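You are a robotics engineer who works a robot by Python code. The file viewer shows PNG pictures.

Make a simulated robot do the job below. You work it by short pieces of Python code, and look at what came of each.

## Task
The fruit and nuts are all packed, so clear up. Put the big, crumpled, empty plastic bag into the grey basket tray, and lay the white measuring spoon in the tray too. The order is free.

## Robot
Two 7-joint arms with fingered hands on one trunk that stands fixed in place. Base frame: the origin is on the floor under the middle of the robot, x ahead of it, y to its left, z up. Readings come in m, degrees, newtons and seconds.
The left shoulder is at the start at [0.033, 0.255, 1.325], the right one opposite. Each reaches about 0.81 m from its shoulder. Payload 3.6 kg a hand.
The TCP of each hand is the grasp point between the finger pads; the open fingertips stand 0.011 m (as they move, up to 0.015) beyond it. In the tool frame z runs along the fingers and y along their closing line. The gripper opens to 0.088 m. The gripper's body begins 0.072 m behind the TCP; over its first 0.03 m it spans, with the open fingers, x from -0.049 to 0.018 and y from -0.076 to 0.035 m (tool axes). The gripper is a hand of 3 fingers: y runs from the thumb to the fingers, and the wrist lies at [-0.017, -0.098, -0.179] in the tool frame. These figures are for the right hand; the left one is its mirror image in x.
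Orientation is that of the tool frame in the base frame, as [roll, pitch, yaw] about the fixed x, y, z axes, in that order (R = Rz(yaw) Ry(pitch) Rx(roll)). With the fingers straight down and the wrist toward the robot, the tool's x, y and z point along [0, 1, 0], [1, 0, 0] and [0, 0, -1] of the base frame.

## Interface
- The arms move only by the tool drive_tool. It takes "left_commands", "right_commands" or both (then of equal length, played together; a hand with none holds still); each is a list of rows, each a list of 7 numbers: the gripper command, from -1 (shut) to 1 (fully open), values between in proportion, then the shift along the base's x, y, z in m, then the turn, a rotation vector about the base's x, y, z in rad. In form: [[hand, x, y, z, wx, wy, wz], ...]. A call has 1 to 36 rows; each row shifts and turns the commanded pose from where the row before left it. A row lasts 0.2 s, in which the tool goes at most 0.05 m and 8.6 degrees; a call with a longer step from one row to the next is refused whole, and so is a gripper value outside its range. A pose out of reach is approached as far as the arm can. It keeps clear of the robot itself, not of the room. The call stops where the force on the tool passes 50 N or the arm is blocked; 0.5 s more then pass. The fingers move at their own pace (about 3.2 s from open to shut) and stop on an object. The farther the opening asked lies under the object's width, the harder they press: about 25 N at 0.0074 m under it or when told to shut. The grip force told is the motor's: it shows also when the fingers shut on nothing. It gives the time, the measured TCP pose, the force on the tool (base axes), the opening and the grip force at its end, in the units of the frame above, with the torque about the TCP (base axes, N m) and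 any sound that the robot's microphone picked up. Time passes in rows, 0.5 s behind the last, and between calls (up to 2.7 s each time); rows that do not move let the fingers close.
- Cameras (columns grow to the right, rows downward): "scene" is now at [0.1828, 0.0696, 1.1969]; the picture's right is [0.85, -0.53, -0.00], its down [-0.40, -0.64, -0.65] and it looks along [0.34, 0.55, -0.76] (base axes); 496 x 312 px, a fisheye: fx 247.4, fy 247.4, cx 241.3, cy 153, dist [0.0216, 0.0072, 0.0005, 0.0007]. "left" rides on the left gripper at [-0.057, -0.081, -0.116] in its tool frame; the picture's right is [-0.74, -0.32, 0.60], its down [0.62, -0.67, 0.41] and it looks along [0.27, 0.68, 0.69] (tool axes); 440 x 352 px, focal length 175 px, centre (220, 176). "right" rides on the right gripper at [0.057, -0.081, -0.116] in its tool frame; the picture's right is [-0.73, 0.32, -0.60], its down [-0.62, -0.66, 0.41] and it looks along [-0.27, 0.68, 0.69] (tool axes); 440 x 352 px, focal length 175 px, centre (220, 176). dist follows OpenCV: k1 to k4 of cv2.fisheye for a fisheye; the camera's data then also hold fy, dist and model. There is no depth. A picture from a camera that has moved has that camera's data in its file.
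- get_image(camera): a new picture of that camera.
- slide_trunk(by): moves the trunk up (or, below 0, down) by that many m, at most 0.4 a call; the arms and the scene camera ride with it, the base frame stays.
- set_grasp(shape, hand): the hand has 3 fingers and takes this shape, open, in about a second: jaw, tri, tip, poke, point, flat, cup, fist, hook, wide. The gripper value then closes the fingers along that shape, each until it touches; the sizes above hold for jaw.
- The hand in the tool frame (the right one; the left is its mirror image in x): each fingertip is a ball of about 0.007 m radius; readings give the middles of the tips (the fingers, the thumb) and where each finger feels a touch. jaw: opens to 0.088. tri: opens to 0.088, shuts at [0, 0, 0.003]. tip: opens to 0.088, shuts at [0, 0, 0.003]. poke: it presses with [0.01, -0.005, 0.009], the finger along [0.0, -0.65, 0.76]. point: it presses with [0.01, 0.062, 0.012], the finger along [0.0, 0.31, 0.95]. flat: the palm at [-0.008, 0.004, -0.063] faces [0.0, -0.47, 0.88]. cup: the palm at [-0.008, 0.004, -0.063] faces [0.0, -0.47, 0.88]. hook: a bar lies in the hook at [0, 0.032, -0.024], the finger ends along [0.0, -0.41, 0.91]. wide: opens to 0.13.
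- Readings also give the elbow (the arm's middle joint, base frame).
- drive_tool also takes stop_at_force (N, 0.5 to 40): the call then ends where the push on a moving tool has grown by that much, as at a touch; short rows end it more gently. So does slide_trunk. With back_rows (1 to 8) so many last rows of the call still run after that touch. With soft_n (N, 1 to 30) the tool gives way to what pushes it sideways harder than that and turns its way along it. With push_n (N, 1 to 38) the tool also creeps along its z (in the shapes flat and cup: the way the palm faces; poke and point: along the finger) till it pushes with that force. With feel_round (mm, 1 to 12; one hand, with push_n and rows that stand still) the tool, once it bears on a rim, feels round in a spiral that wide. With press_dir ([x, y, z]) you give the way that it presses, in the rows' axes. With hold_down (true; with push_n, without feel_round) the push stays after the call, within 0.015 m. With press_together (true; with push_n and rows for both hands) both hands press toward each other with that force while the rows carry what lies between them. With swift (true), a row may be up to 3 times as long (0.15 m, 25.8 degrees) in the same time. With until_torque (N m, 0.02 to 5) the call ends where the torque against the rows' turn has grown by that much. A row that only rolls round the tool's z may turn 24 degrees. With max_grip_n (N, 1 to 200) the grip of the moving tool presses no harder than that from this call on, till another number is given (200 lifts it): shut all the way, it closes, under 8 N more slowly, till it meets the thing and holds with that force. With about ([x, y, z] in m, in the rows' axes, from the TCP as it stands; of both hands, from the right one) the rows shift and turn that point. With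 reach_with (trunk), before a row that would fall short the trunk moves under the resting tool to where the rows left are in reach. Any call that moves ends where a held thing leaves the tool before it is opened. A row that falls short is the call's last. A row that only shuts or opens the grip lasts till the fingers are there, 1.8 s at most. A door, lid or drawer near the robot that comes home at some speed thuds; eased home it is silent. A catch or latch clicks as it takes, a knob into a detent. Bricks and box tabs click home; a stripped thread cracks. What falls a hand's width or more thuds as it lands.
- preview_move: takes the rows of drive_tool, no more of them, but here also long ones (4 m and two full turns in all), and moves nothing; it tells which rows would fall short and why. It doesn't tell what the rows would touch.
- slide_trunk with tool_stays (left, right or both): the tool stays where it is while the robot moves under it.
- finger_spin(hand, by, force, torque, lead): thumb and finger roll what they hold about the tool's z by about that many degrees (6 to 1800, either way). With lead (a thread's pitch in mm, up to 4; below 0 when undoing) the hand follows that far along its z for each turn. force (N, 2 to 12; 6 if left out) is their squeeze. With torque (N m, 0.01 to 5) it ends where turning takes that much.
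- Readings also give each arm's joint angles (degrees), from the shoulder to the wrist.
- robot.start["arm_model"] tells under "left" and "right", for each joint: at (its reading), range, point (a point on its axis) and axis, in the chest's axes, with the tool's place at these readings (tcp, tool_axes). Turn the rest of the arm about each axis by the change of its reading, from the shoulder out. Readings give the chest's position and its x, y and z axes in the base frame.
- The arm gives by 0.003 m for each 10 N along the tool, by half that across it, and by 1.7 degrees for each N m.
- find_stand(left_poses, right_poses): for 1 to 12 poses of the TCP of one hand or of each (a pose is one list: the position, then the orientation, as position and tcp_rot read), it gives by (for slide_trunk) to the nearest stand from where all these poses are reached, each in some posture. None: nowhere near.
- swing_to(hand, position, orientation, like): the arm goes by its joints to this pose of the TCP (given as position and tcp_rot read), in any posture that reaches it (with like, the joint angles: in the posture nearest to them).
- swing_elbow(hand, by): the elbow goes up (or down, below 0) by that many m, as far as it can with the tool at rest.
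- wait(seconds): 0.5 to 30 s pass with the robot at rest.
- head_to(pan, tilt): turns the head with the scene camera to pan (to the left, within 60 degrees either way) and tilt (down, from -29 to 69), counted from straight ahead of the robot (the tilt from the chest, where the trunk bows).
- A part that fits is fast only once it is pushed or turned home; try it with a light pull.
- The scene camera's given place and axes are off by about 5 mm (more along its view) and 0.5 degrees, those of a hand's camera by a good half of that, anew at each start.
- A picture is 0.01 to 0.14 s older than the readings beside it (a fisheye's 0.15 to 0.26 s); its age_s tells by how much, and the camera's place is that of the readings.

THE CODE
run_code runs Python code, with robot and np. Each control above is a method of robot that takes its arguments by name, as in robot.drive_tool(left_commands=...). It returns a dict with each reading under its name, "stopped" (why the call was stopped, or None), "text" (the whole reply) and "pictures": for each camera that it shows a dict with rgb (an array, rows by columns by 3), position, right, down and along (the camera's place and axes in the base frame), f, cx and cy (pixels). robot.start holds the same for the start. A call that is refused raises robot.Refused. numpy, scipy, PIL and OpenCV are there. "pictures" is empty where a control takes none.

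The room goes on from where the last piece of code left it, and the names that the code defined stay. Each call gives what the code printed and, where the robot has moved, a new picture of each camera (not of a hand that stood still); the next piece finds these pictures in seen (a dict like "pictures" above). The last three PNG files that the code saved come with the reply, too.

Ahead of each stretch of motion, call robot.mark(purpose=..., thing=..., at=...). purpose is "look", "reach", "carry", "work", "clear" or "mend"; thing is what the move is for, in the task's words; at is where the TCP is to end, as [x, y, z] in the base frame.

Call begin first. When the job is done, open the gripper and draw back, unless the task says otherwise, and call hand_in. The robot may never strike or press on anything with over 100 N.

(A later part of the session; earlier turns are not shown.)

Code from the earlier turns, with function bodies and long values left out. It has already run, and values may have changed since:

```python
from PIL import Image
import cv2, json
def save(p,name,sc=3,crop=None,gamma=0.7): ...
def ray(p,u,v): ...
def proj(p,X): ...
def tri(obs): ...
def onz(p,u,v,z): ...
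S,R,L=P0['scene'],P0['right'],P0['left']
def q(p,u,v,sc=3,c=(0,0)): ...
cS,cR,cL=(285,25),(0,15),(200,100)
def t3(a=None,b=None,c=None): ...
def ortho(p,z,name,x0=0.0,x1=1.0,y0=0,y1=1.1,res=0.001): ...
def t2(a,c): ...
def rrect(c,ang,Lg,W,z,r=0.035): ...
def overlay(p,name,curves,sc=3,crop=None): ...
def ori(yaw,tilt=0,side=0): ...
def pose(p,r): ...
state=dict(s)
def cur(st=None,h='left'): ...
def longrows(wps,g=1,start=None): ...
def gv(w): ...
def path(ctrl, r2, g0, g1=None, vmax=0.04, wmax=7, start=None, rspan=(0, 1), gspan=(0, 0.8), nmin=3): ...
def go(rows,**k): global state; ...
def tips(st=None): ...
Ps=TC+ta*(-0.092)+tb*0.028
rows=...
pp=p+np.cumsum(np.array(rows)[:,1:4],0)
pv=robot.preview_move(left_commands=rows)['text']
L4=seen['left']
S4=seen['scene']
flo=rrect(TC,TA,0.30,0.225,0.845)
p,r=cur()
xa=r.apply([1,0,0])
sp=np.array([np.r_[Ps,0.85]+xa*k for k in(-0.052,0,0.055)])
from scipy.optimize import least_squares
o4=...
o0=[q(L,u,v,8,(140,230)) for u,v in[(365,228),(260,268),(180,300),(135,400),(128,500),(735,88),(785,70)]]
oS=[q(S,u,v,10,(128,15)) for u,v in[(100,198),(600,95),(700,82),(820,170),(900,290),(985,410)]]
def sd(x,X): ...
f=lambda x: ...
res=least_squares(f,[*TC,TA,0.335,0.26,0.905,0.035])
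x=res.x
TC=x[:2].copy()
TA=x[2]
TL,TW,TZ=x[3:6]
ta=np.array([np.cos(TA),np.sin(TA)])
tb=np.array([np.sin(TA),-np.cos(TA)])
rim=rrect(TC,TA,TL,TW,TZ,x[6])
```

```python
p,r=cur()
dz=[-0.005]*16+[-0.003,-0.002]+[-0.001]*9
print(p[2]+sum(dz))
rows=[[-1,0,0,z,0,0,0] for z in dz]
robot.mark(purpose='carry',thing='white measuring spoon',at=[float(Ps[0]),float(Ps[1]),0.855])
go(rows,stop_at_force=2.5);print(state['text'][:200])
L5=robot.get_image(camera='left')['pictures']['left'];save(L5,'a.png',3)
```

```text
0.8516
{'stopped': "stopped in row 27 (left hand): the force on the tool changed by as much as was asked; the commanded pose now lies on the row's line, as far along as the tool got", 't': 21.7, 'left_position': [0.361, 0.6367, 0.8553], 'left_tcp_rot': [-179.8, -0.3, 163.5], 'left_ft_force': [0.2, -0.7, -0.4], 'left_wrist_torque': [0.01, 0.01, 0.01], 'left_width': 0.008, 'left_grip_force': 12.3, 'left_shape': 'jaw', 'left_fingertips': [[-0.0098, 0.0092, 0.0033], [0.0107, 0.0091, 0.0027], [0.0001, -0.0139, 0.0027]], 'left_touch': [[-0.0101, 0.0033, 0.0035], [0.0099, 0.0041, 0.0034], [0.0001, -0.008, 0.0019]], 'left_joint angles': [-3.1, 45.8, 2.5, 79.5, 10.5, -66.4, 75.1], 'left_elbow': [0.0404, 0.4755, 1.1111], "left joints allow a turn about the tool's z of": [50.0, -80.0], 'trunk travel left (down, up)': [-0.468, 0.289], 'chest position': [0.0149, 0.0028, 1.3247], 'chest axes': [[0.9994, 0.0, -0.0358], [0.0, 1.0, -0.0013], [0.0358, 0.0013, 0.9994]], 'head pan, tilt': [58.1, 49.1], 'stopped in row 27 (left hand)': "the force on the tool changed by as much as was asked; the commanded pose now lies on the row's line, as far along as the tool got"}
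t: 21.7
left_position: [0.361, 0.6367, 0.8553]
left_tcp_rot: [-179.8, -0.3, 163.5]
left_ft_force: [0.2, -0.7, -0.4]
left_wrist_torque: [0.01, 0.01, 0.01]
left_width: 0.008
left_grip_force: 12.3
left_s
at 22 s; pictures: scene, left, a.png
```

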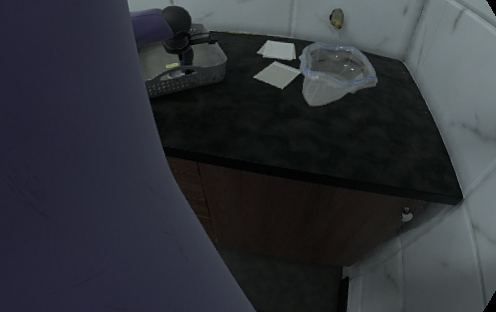

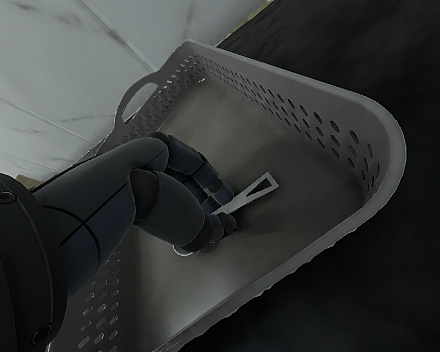

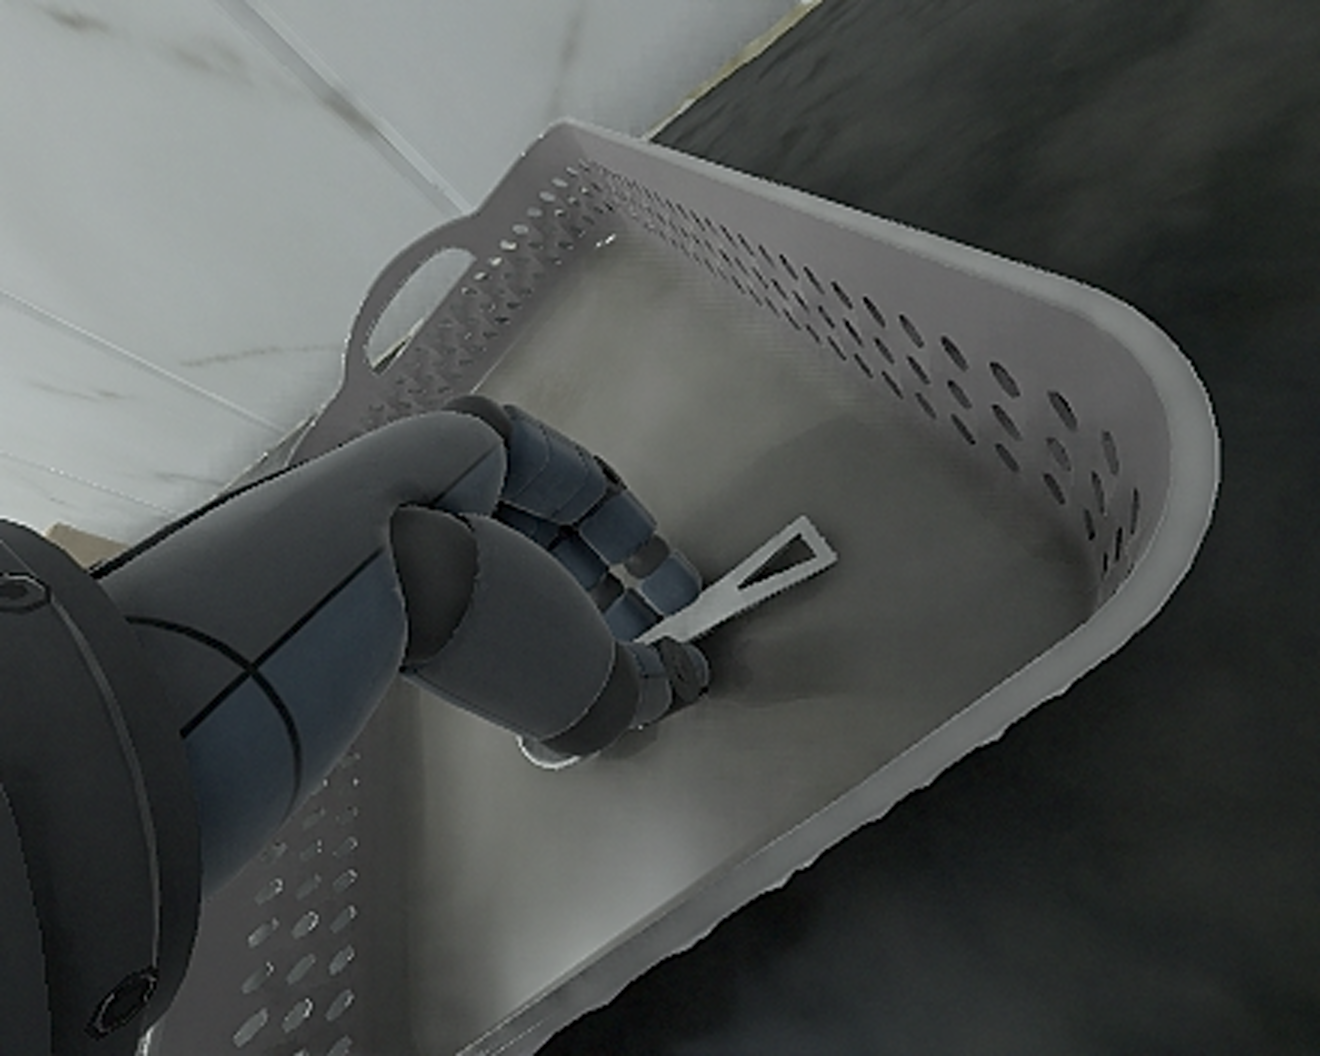

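```python
def poly(p,pts,sc,c,n=15):
    a=np.array([q(p,u,v,sc,c)[1:] for u,v in pts]);return np.concatenate([np.linspace(a[i],a[i+1],n) for i in range(len(a)-1)])
pR=poly(R,[(90,150),(40,220),(5,300),(5,420),(10,490),(45,525),(85,560),(150,570),(230,578),(310,595),(380,625),(440,665),(520,685),(600,672),(700,660),(800,645),(890,630)],8,cR)
pS=poly(S,[(190,185),(160,235),(150,290),(150,340),(185,378),(250,385),(320,395),(380,425),(430,455),(490,470),(570,455),(650,435),(720,418)],8,cS)
rimB=[]
for u,v in [(195,535),(250,538),(300,540),(380,548),(440,555),(490,535),(520,490),(530,455),(540,420),(565,375),(590,335),(575,270),(555,190),(530,125)]:
    zs=np.arange(0.87,0.95,0.001);X=np.array([onz(*q(L,u,v,8,cL),z) for z in zs])
    eR=np.linalg.norm(proj(R,X)[:,None]-pR,axis=2).min(1);eS=np.linalg.norm(proj(S,X)[:,None]-pS,axis=2).min(1)
    i=np.argmin(eR**2+eS**2);rimB.append(X[i]);print(X[i],round(eR[i],1),round(eS[i],1),zs[eR.argmin()].round(3),zs[eS.argmin()].round(3))
ortho(L,0.905,'a.png',0.48,0.84,0.26,0.58,0.0004);ortho(R,0.905,'b.png',0.48,0.84,0.26,0.58,0.0004);ortho(R,0.843,'c.png',0.52,0.88,0.30,0.62,0.0004)
```

```text
[0.6763 0.5132 0.9   ] 0.3 0.3 0.899 0.901
[0.6489 0.4922 0.906 ] 0.1 0.5 0.906 0.908
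[0.6275 0.4749 0.91  ] 0.5 0.5 0.909 0.913
[0.6042 0.4526 0.905 ] 0.1 0.6 0.905 0.908
[0.5894 0.4374 0.899 ] 0.1 1.2 0.899 0.904
[0.5777 0.4192 0.905 ] 0.6 1.3 0.903 0.92
[0.5832 0.4022 0.907 ] 1.6 1.1 0.927 0.912
[0.5898 0.3924 0.91  ] 1.1 0.7 0.947 0.912
[0.5973 0.3826 0.912 ] 0.7 0.5 0.907 0.914
[0.6058 0.3669 0.912 ] 0.1 0.1 0.911 0.912
[0.6216 0.3512 0.902 ] 1.1 0.5 0.89 0.906
[0.6553 0.3387 0.897 ] 0.4 0.5 0.896 0.898
[0.6859 0.3245 0.905 ] 0.8 0.8 0.902 0.907
[0.7173 0.3142 0.91  ] 1.3 1.0 0.905 0.913
at 22 s; pictures: a.png, b.png, c.png
```

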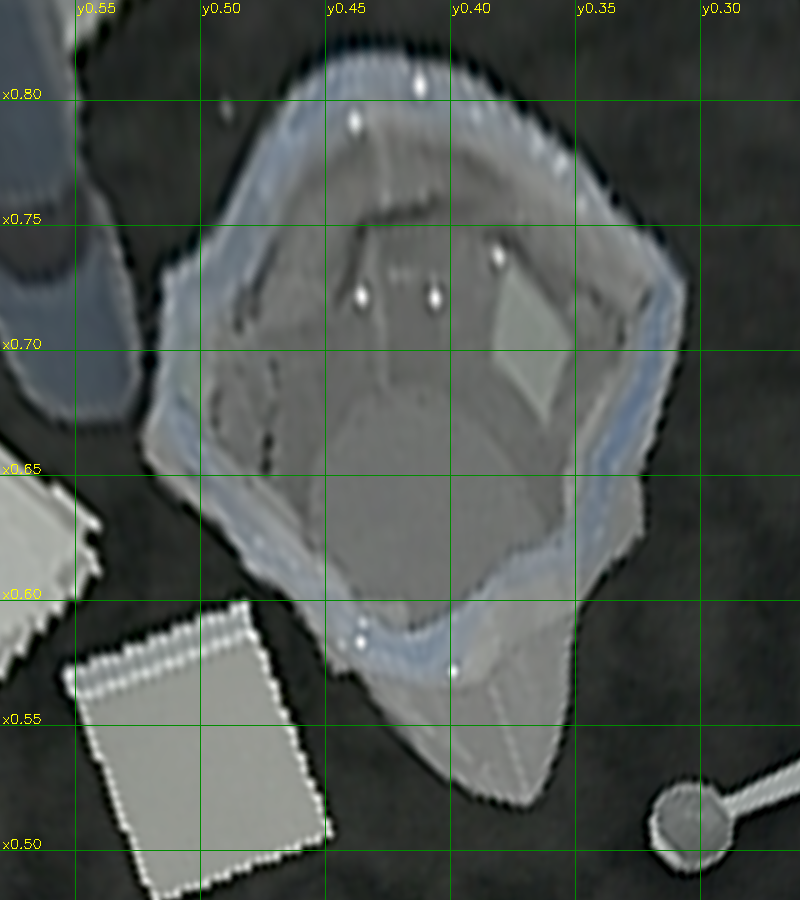

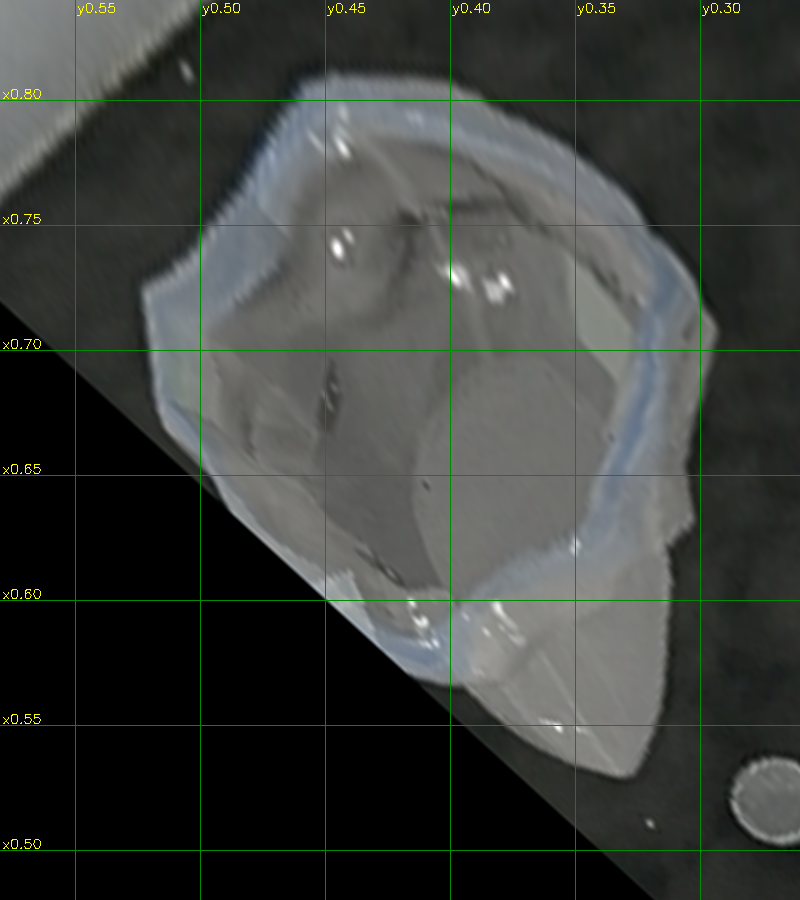

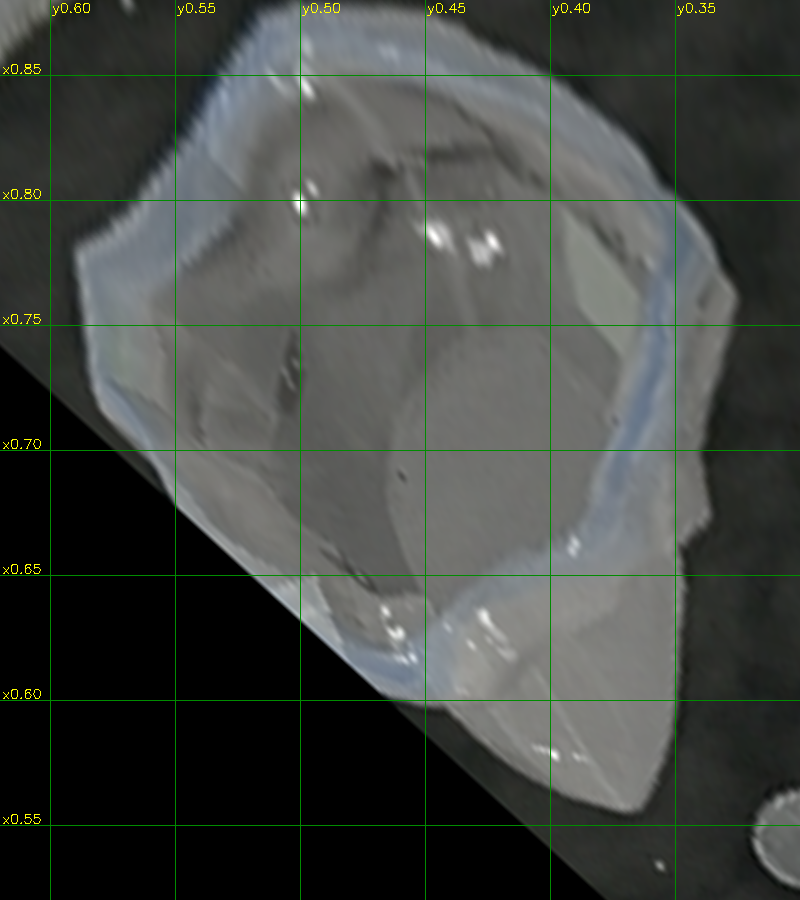

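```python
p,r=cur();g=gv(0.028)
up=p+np.r_[ta*0.004,0.10]
rows=[[g,0,0,0,0,0,0]]+path([up],r,g,vmax=0.03)
robot.mark(purpose='clear',thing='white measuring spoon',at=list(map(float,up)))
go(rows)
L6=state['pictures'].get('left') or robot.get_image(camera='left')['pictures']['left'];save(L6,'a.png',3)
```

```text
{'stopped': None, 't': 24.1, 'left_position': [0.3612, 0.6408, 0.9531], 'left_tcp_rot': [-179.9, -0.3, 163.6], 'left_ft_force': [-0.2, 0.4, -0.2], 'left_wrist_torque': [0.03, 0.02, 0.01], 'left_width': 0.0289, 'left_grip_force': 0.1, 'left_shape': 'jaw', 'left_fingertips': [[-0.009, 0.0209, 0.0032], [0.0102, 0.0212, 0.0031], [0.0004, -0.0225, 0.002]], 'left_joint angles': [-7.7, 52.8, 12.0, 94.0, 18.5, -80.0, 71.9], 'left_elbow': [0.0309, 0.505, 1.1406], "left joints allow a turn about the tool's z of": [140.0, -110.0], 'trunk travel left (down, up)': [-0.468, 0.289], 'chest position': [0.0149, 0.0029, 1.3247], 'chest axes': [[0.9994, -0.0001, -0.0358], [0.0, 1.0, -0.0014], [0.0358, 0.0014, 0.9994]], 'head pan, tilt': [58.1, 49.1]}
at 24 s; pictures: scene, left, a.png
```

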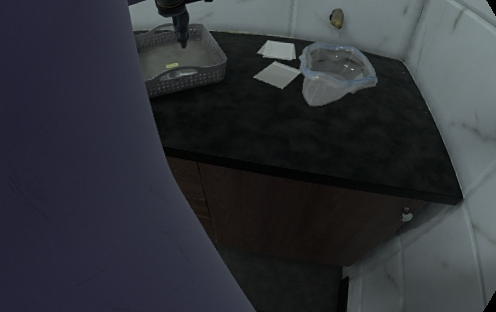

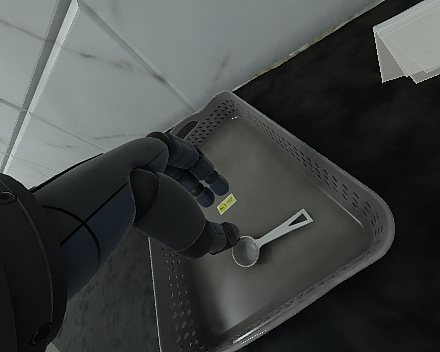

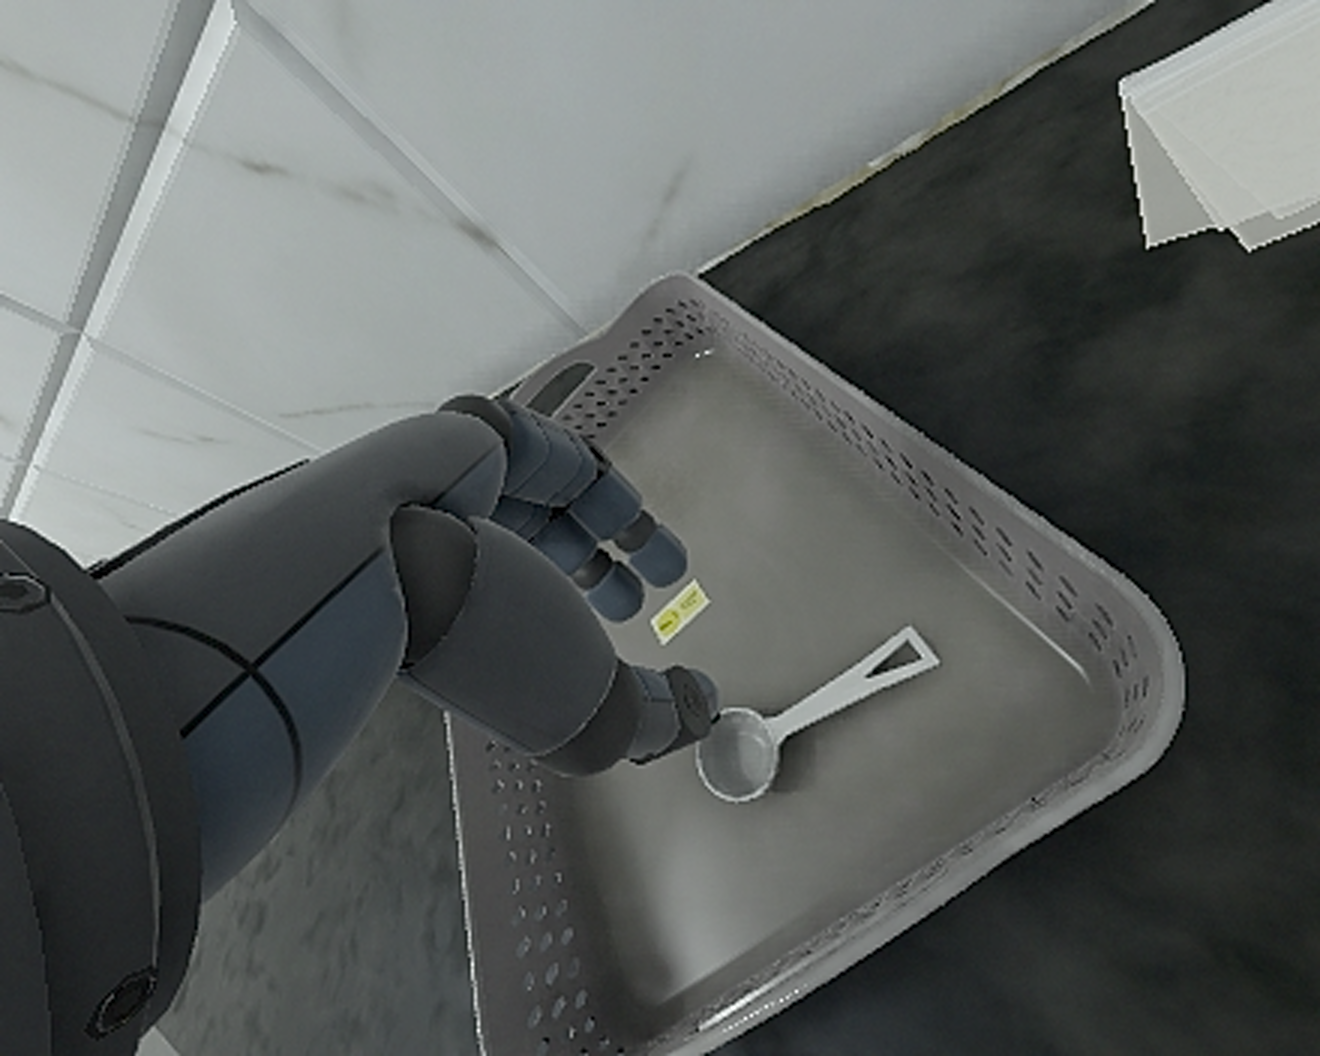

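```python
spb=onz(*q(L6,737,755),0.862);spe=onz(*q(L6,926,645),0.849)
print('spoon in tray',[(round((X[:2]-TC)@ta,3),round((X[:2]-TC)@tb,3)) for X in(spb,spe)])
Gb=np.array([0.595,0.376,0.895]);rb=ori(33,-8);zt=rb.apply([0,0,1]);print(zt)
hov=Gb-zt*0.05
p,r=cur()
rows=path([p+[0.03,-0.04,0.05],hov+[-0.03,0.03,0.10],hov-zt*0.06,hov],rb,gv(0.028),gv(0.058),vmax=0.04,rspan=(0.02,0.92))
print(p+np.cumsum(np.array(rows)[:,1:4],0))
pv=robot.preview_move(left_commands=rows+[[gv(0.058)]+list(map(float,zt*0.06))+[0,0,0]])['text'];print(pv)
if pv.startswith('every row'):
    robot.mark(purpose='reach',thing='big crumpled plastic bag',at=list(map(float,Gb)))
    go(rows)
    L7=robot.get_image(camera='left')['pictures']['left'];overlay(L7,'a.png',[np.array(rimB),np.array([Gb]),tips()],3)
```

```text
spoon in tray [(np.float64(-0.091), np.float64(-0.01)), (np.float64(-0.097), np.float64(0.077))]
[-0.1167 -0.0758 -0.9903]
[[0.3631 0.6383 0.956 ]
 [0.3696 0.6303 0.9633]
 [0.3819 0.616  0.9729]
 [0.4002 0.5953 0.9834]
 [0.4249 0.5683 0.9938]
 [0.4502 0.5411 1.0018]
 [0.476  0.5137 1.0076]
 [0.5022 0.4863 1.0112]
 [0.5286 0.459  1.0119]
 [0.555  0.4319 1.0087]
 [0.5805 0.4058 0.9983]
 [0.5964 0.3889 0.9804]
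 [0.6013 0.382  0.9612]
 [0.6012 0.3802 0.9487]
 [0.6008 0.3798 0.9445]]
every row is in reach
left fingertips at the last pose, as now bent (base frame): [[0.616, 0.377, 0.88], [0.605, 0.394, 0.88], [0.575, 0.363, 0.886]]
{'stopped': None, 't': 27.4, 'left_position': [0.6013, 0.3779, 0.9448], 'left_tcp_rot': [-172.0, 0.2, 123.3], 'left_ft_force': [0.7, -0.9, -0.2], 'left_wrist_torque': [0.0, 0.0, 0.0], 'left_width': 0.0563, 'left_grip_force': 0.1, 'left_shape': 'jaw', 'left_fingertips': [[-0.0107, 0.0362, 0.0033], [0.0095, 0.0366, 0.003], [0.0002, -0.0372, 0.0029]], 'left_joint angles': [43.4, 26.6, -26.4, 64.2, 16.9, -74.7, 44.4], 'left_elbow': [0.2394, 0.3839, 1.1313], "left joints allow a turn about the tool's z of": [70.0, -50.0], 'trunk travel left (down, up)': [-0.468, 0.289], 'chest position': [0.0179, 0.0014, 1.3249], 'chest axes': [[0.9993, -0.0001, -0.0365], [0.0001, 1.0, -0.0008], [0.0365, 0.0008, 0.9993]], 'head pan, tilt': [58.1, 49.1]}
at 27 s; pictures: scene, left, a.png
```

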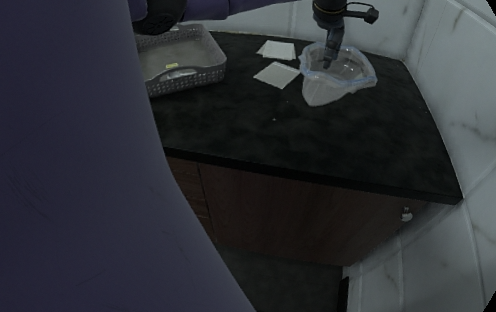

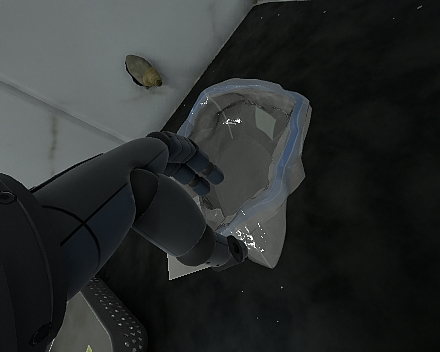

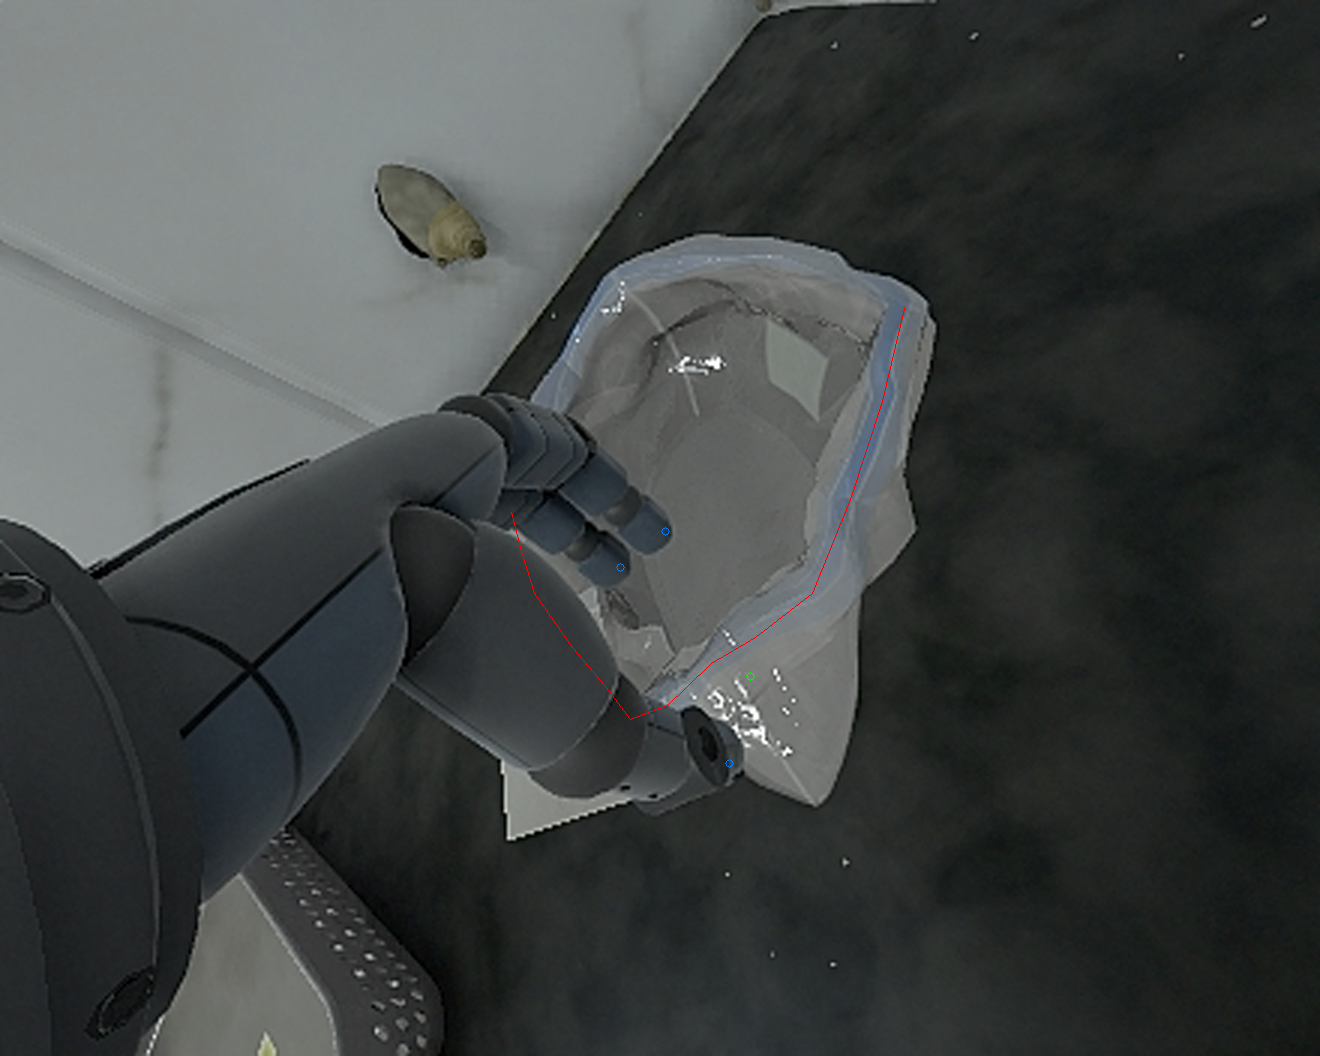

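```python
def avg(cam,n=4):
    ps=[robot.get_image(camera=cam)['pictures'][cam] for _ in range(n)]
    p=dict(ps[0]);p['rgb']=np.mean([a['rgb'] for a in ps],0);return p
def savec(p,name,sc,crop):
    im=p['rgb'][crop[1]:crop[3],crop[0]:crop[2]].astype(float)
    lo,hi=np.percentile(im,[8,98.5]);im=np.clip((im-lo)/(hi-lo),0,1)*255
    Image.fromarray(cv2.resize(im.astype(np.uint8),None,fx=sc,fy=sc,interpolation=cv2.INTER_CUBIC)).save(name)
savec(L7,'a.png',9,(190,160,310,275))
ortho(L7,0.905,'b.png',0.52,0.84,0.26,0.56,0.00035)
S7=seen['scene'];overlay(S7,'c.png',[np.array(rimB),np.array([Gb]),tips()],10,(290,20,390,115))
```

```text
at 27 s; pictures: a.png, b.png, c.png
```

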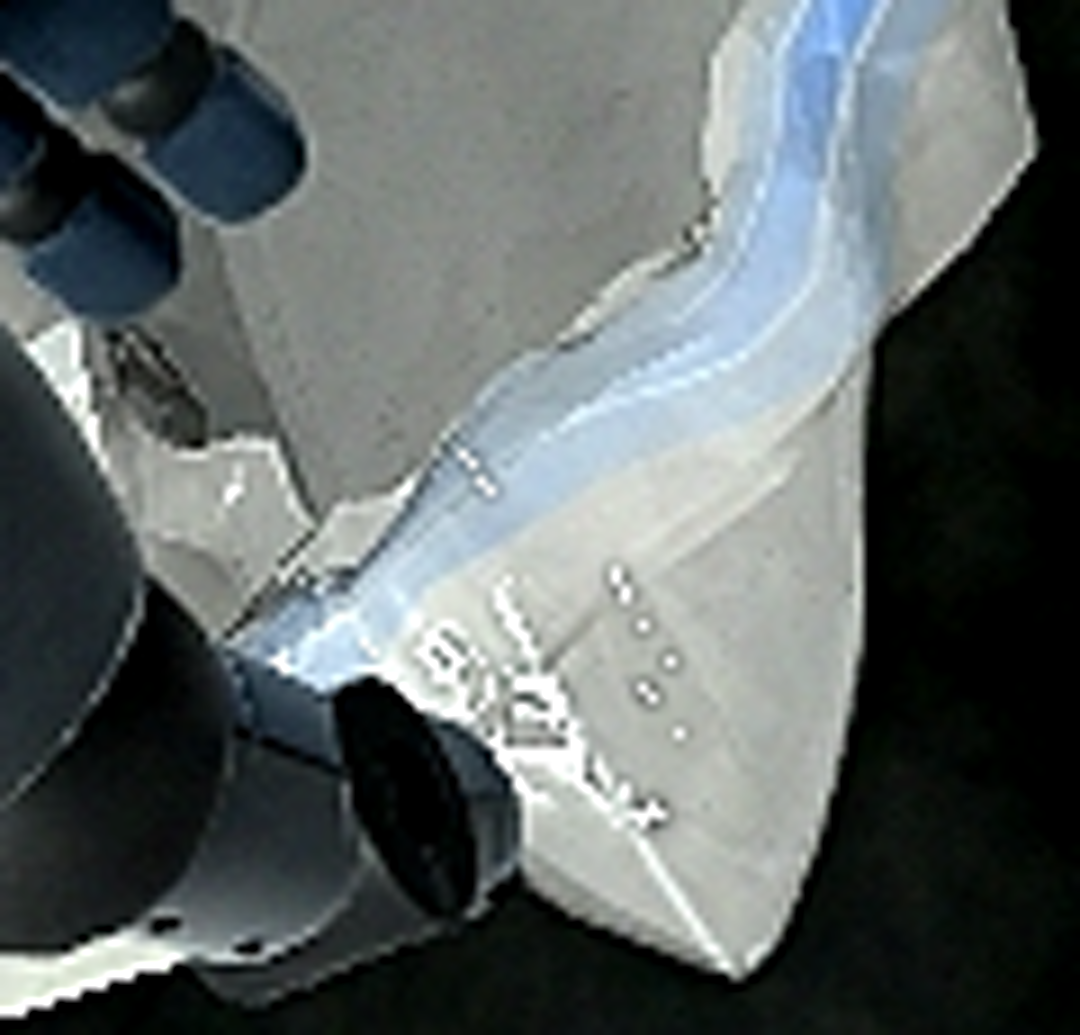

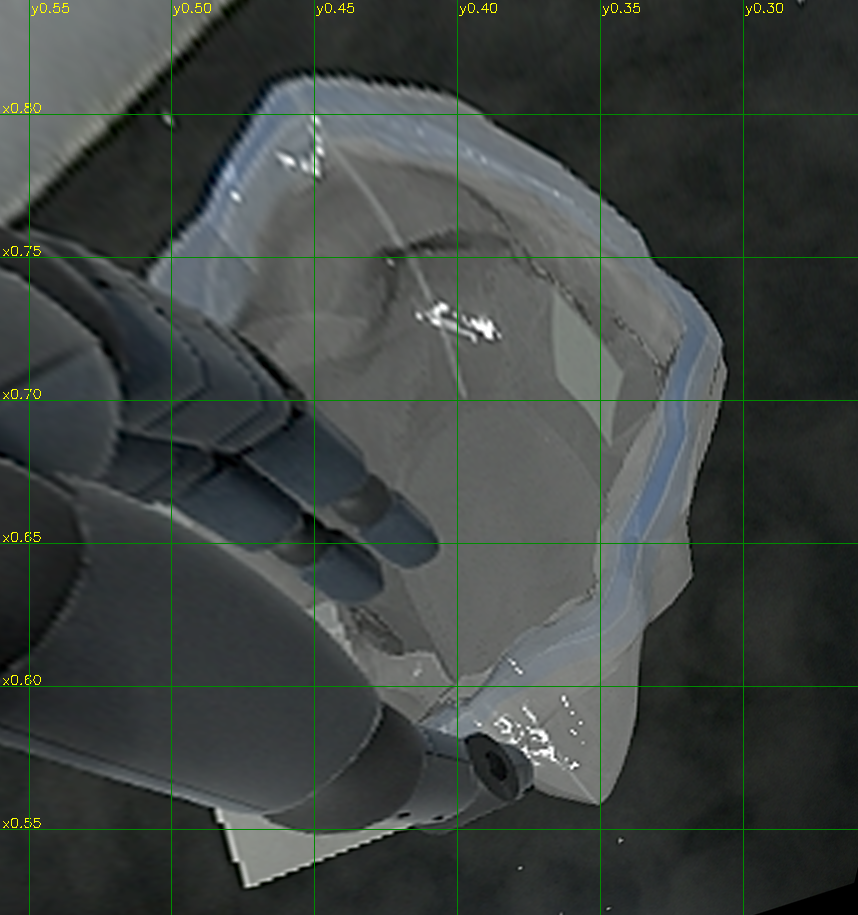

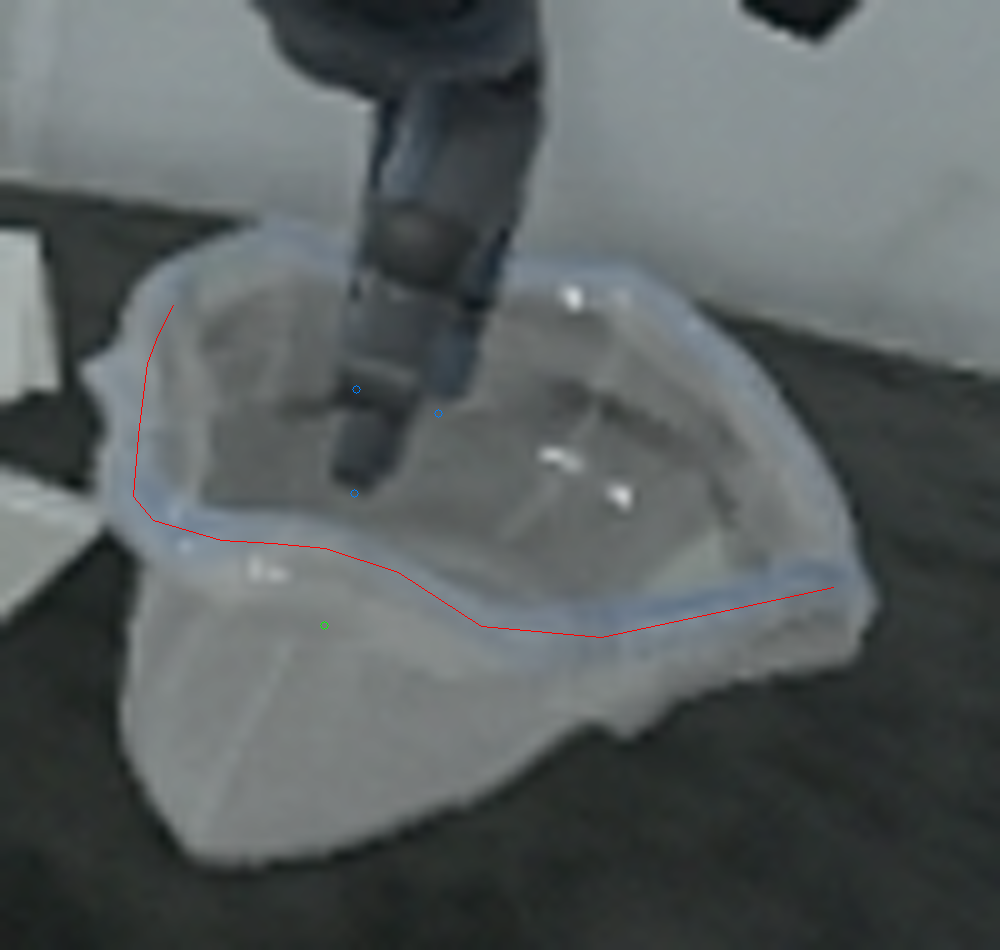

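```python
Gb=np.array([0.596,0.372,0.892]);rb=ori(34,-14)
rows=path([Gb],rb,gv(0.056),gv(0.044),vmax=0.012)
pv=robot.preview_move(left_commands=rows)['text'];print(len(rows),pv)
if pv.startswith('every row'):
    robot.mark(purpose='reach',thing='big crumpled plastic bag',at=list(map(float,Gb)))
    go(rows,stop_at_force=3)
    L8=robot.get_image(camera='left')['pictures']['left'];overlay(L8,'a.png',[np.array(rimB),np.array([Gb]),tips()],4,(110,50,360,290))
```

```text
7 every row is in reach
left fingertips at the last pose, as now bent (base frame): [[0.629, 0.384, 0.88], [0.618, 0.401, 0.88], [0.565, 0.353, 0.899]]
{'stopped': None, 't': 30.1, 'left_position': [0.5955, 0.3731, 0.8915], 'left_tcp_rot': [-166.1, -0.1, 123.8], 'left_ft_force': [-0.5, -0.7, 0.2], 'left_wrist_torque': [0.01, -0.01, 0.0], 'left_width': 0.0441, 'left_grip_force': 0.0, 'left_shape': 'jaw', 'left_fingertips': [[-0.011, 0.0285, 0.0029], [0.0104, 0.0283, 0.0027], [0.0002, -0.0306, 0.0018]], 'left_joint angles': [45.2, 22.5, -26.5, 50.7, 18.5, -69.2, 41.3], 'left_elbow': [0.256, 0.3597, 1.1309], "left joints allow a turn about the tool's z of": [50.0, -30.0], 'trunk travel left (down, up)': [-0.468, 0.289], 'chest position': [0.018, 0.0013, 1.3249], 'chest axes': [[0.9993, 0.0, -0.0366], [0.0, 1.0, -0.0008], [0.0366, 0.0008, 0.9993]], 'head pan, tilt': [58.1, 49.1]}
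at 30 s; pictures: scene, left, a.png
```

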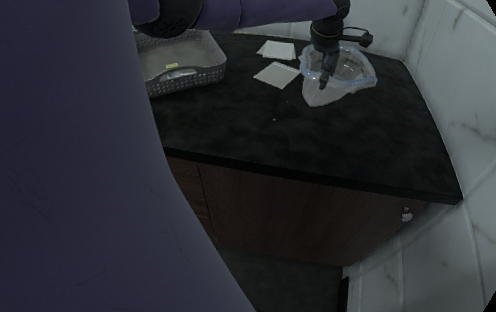

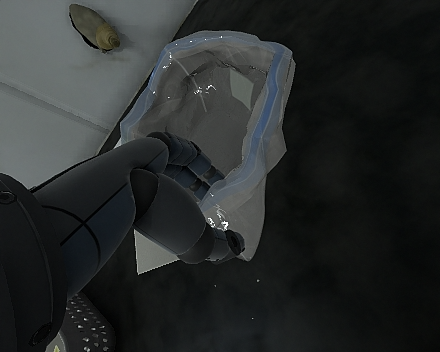

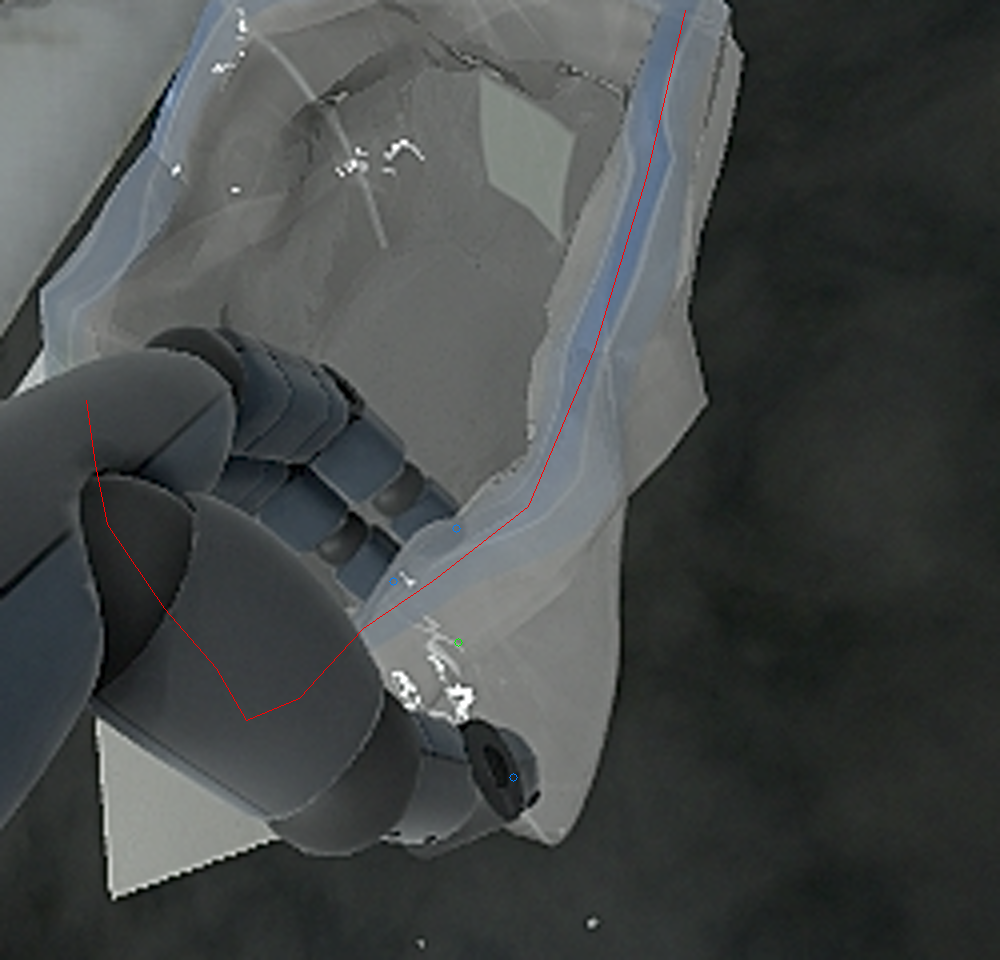

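```python
go([[-1,0,0,0,0,0,0]]*3,max_grip_n=10)
L9=robot.get_image(camera='left')['pictures']['left'];overlay(L9,'a.png',[np.array(rimB),np.array([Gb]),tips()],4,(90,0,340,290))
S9=robot.get_image(camera='scene')['pictures']['scene'];overlay(S9,'b.png',[np.array(rimB)],10,(290,20,390,115))
```

```text
{'stopped': None, 't': 32.9, 'left_position': [0.5953, 0.3732, 0.8914], 'left_tcp_rot': [-166.1, 0.0, 123.8], 'left_ft_force': [0.0, 0.1, -0.7], 'left_mean force': [0.14, 0.12, 0.08], 'left_wrist_torque': [0.0, -0.02, -0.01], 'left_width': 0.0, 'left_grip_force': 10.2, 'left_shape': 'jaw', 'left_fingertips': [[-0.0095, 0.0022, 0.0049], [0.0096, 0.0033, 0.0043], [0.0002, -0.0095, 0.004]], 'left_joint angles': [45.1, 22.5, -26.5, 50.7, 18.5, -69.3, 41.4], 'left_elbow': [0.2558, 0.3623, 1.131], "left joints allow a turn about the tool's z of": [50.0, -30.0], 'trunk travel left (down, up)': [-0.468, 0.289], 'chest position': [0.018, 0.0014, 1.3249], 'chest axes': [[0.9993, 0.0, -0.0366], [0.0, 1.0, -0.0008], [0.0366, 0.0008, 0.9993]], 'head pan, tilt': [58.1, 49.1]}
at 33 s; pictures: scene, left, a.png, b.png
```

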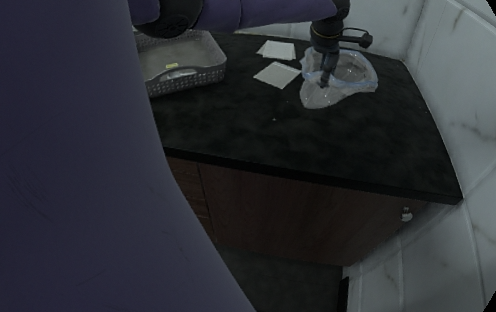

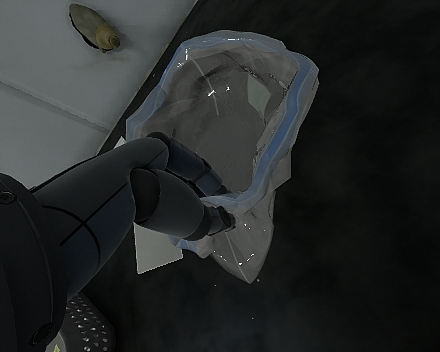

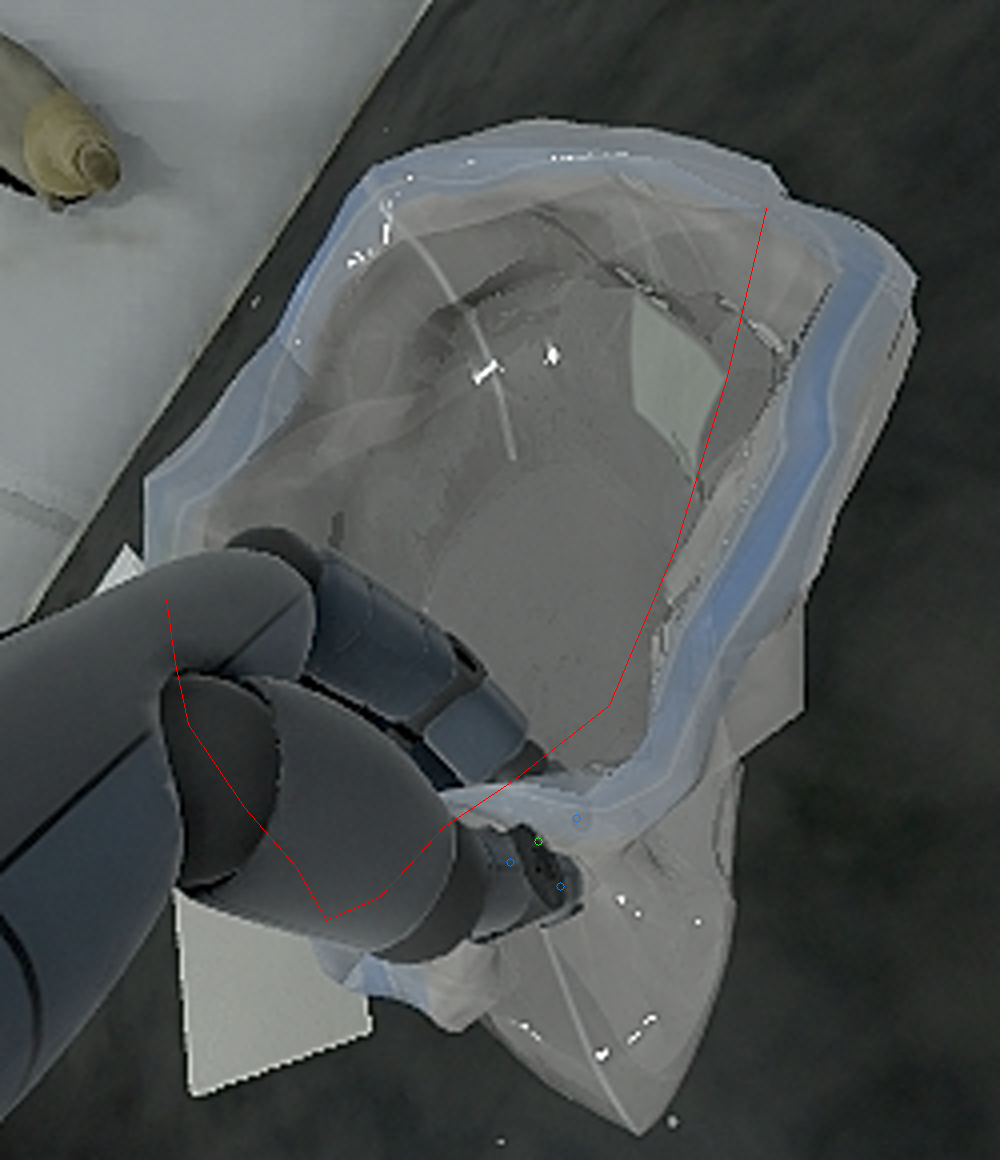

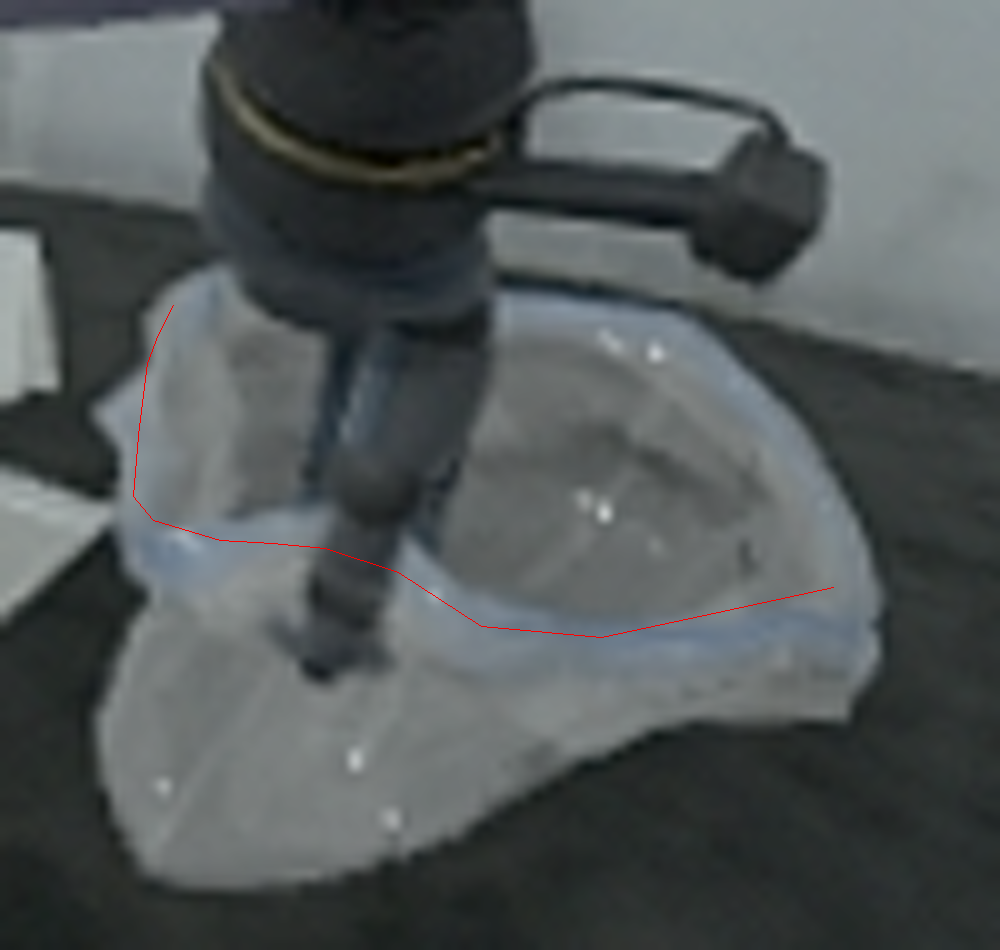

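```python
p,r=cur()
up=np.array([0.597,0.378,1.075])
rows=path([p+[0.01,0.006,0.08],up],ori(36,-4),-1,vmax=0.026)
pv=robot.preview_move(left_commands=rows)['text'];print(len(rows),pv)
if pv.startswith('every row'):
    robot.mark(purpose='carry',thing='big crumpled plastic bag',at=[0.33,0.72,0.90])
    go(rows)
    L10=robot.get_image(camera='left')['pictures']['left'];save(L10,'a.png',3)
    S10=robot.get_image(camera='scene')['pictures']['scene'];save(S10,'b.png',6,(240,0,440,130))
    R10=robot.get_image(camera='right')['pictures']['right'];save(R10,'c.png',4,(0,0,220,200))
```

```text
11 every row is in reach
left fingertips at the last pose, as now bent (base frame): [[0.604, 0.371, 1.07], [0.592, 0.387, 1.07], [0.589, 0.372, 1.072]]
{'stopped': None, 't': 35.4, 'left_position': [0.5974, 0.3772, 1.0758], 'left_tcp_rot': [-175.7, -0.1, 126.1], 'left_ft_force': [0.4, 0.8, 1.3], 'left_wrist_torque': [0.02, 0.01, 0.01], 'left_width': 0.0, 'left_grip_force': 10.1, 'left_shape': 'jaw', 'left_fingertips': [[-0.0095, 0.0022, 0.0049], [0.0096, 0.0033, 0.0043], [0.0002, -0.0095, 0.004]], 'left_joint angles': [49.5, 30.8, -24.9, 81.1, 17.6, -94.1, 47.3], 'left_elbow': [0.2534, 0.4042, 1.162], "left joints allow a turn about the tool's z of": [100.0, -70.0], 'trunk travel left (down, up)': [-0.468, 0.289], 'chest position': [0.018, 0.0014, 1.3245], 'chest axes': [[0.9993, 0.0, -0.0367], [0.0, 1.0, -0.0009], [0.0367, 0.0009, 0.9993]], 'head pan, tilt': [58.1, 49.1]}
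at 35 s; pictures: scene, left, a.png, b.png, c.png
```

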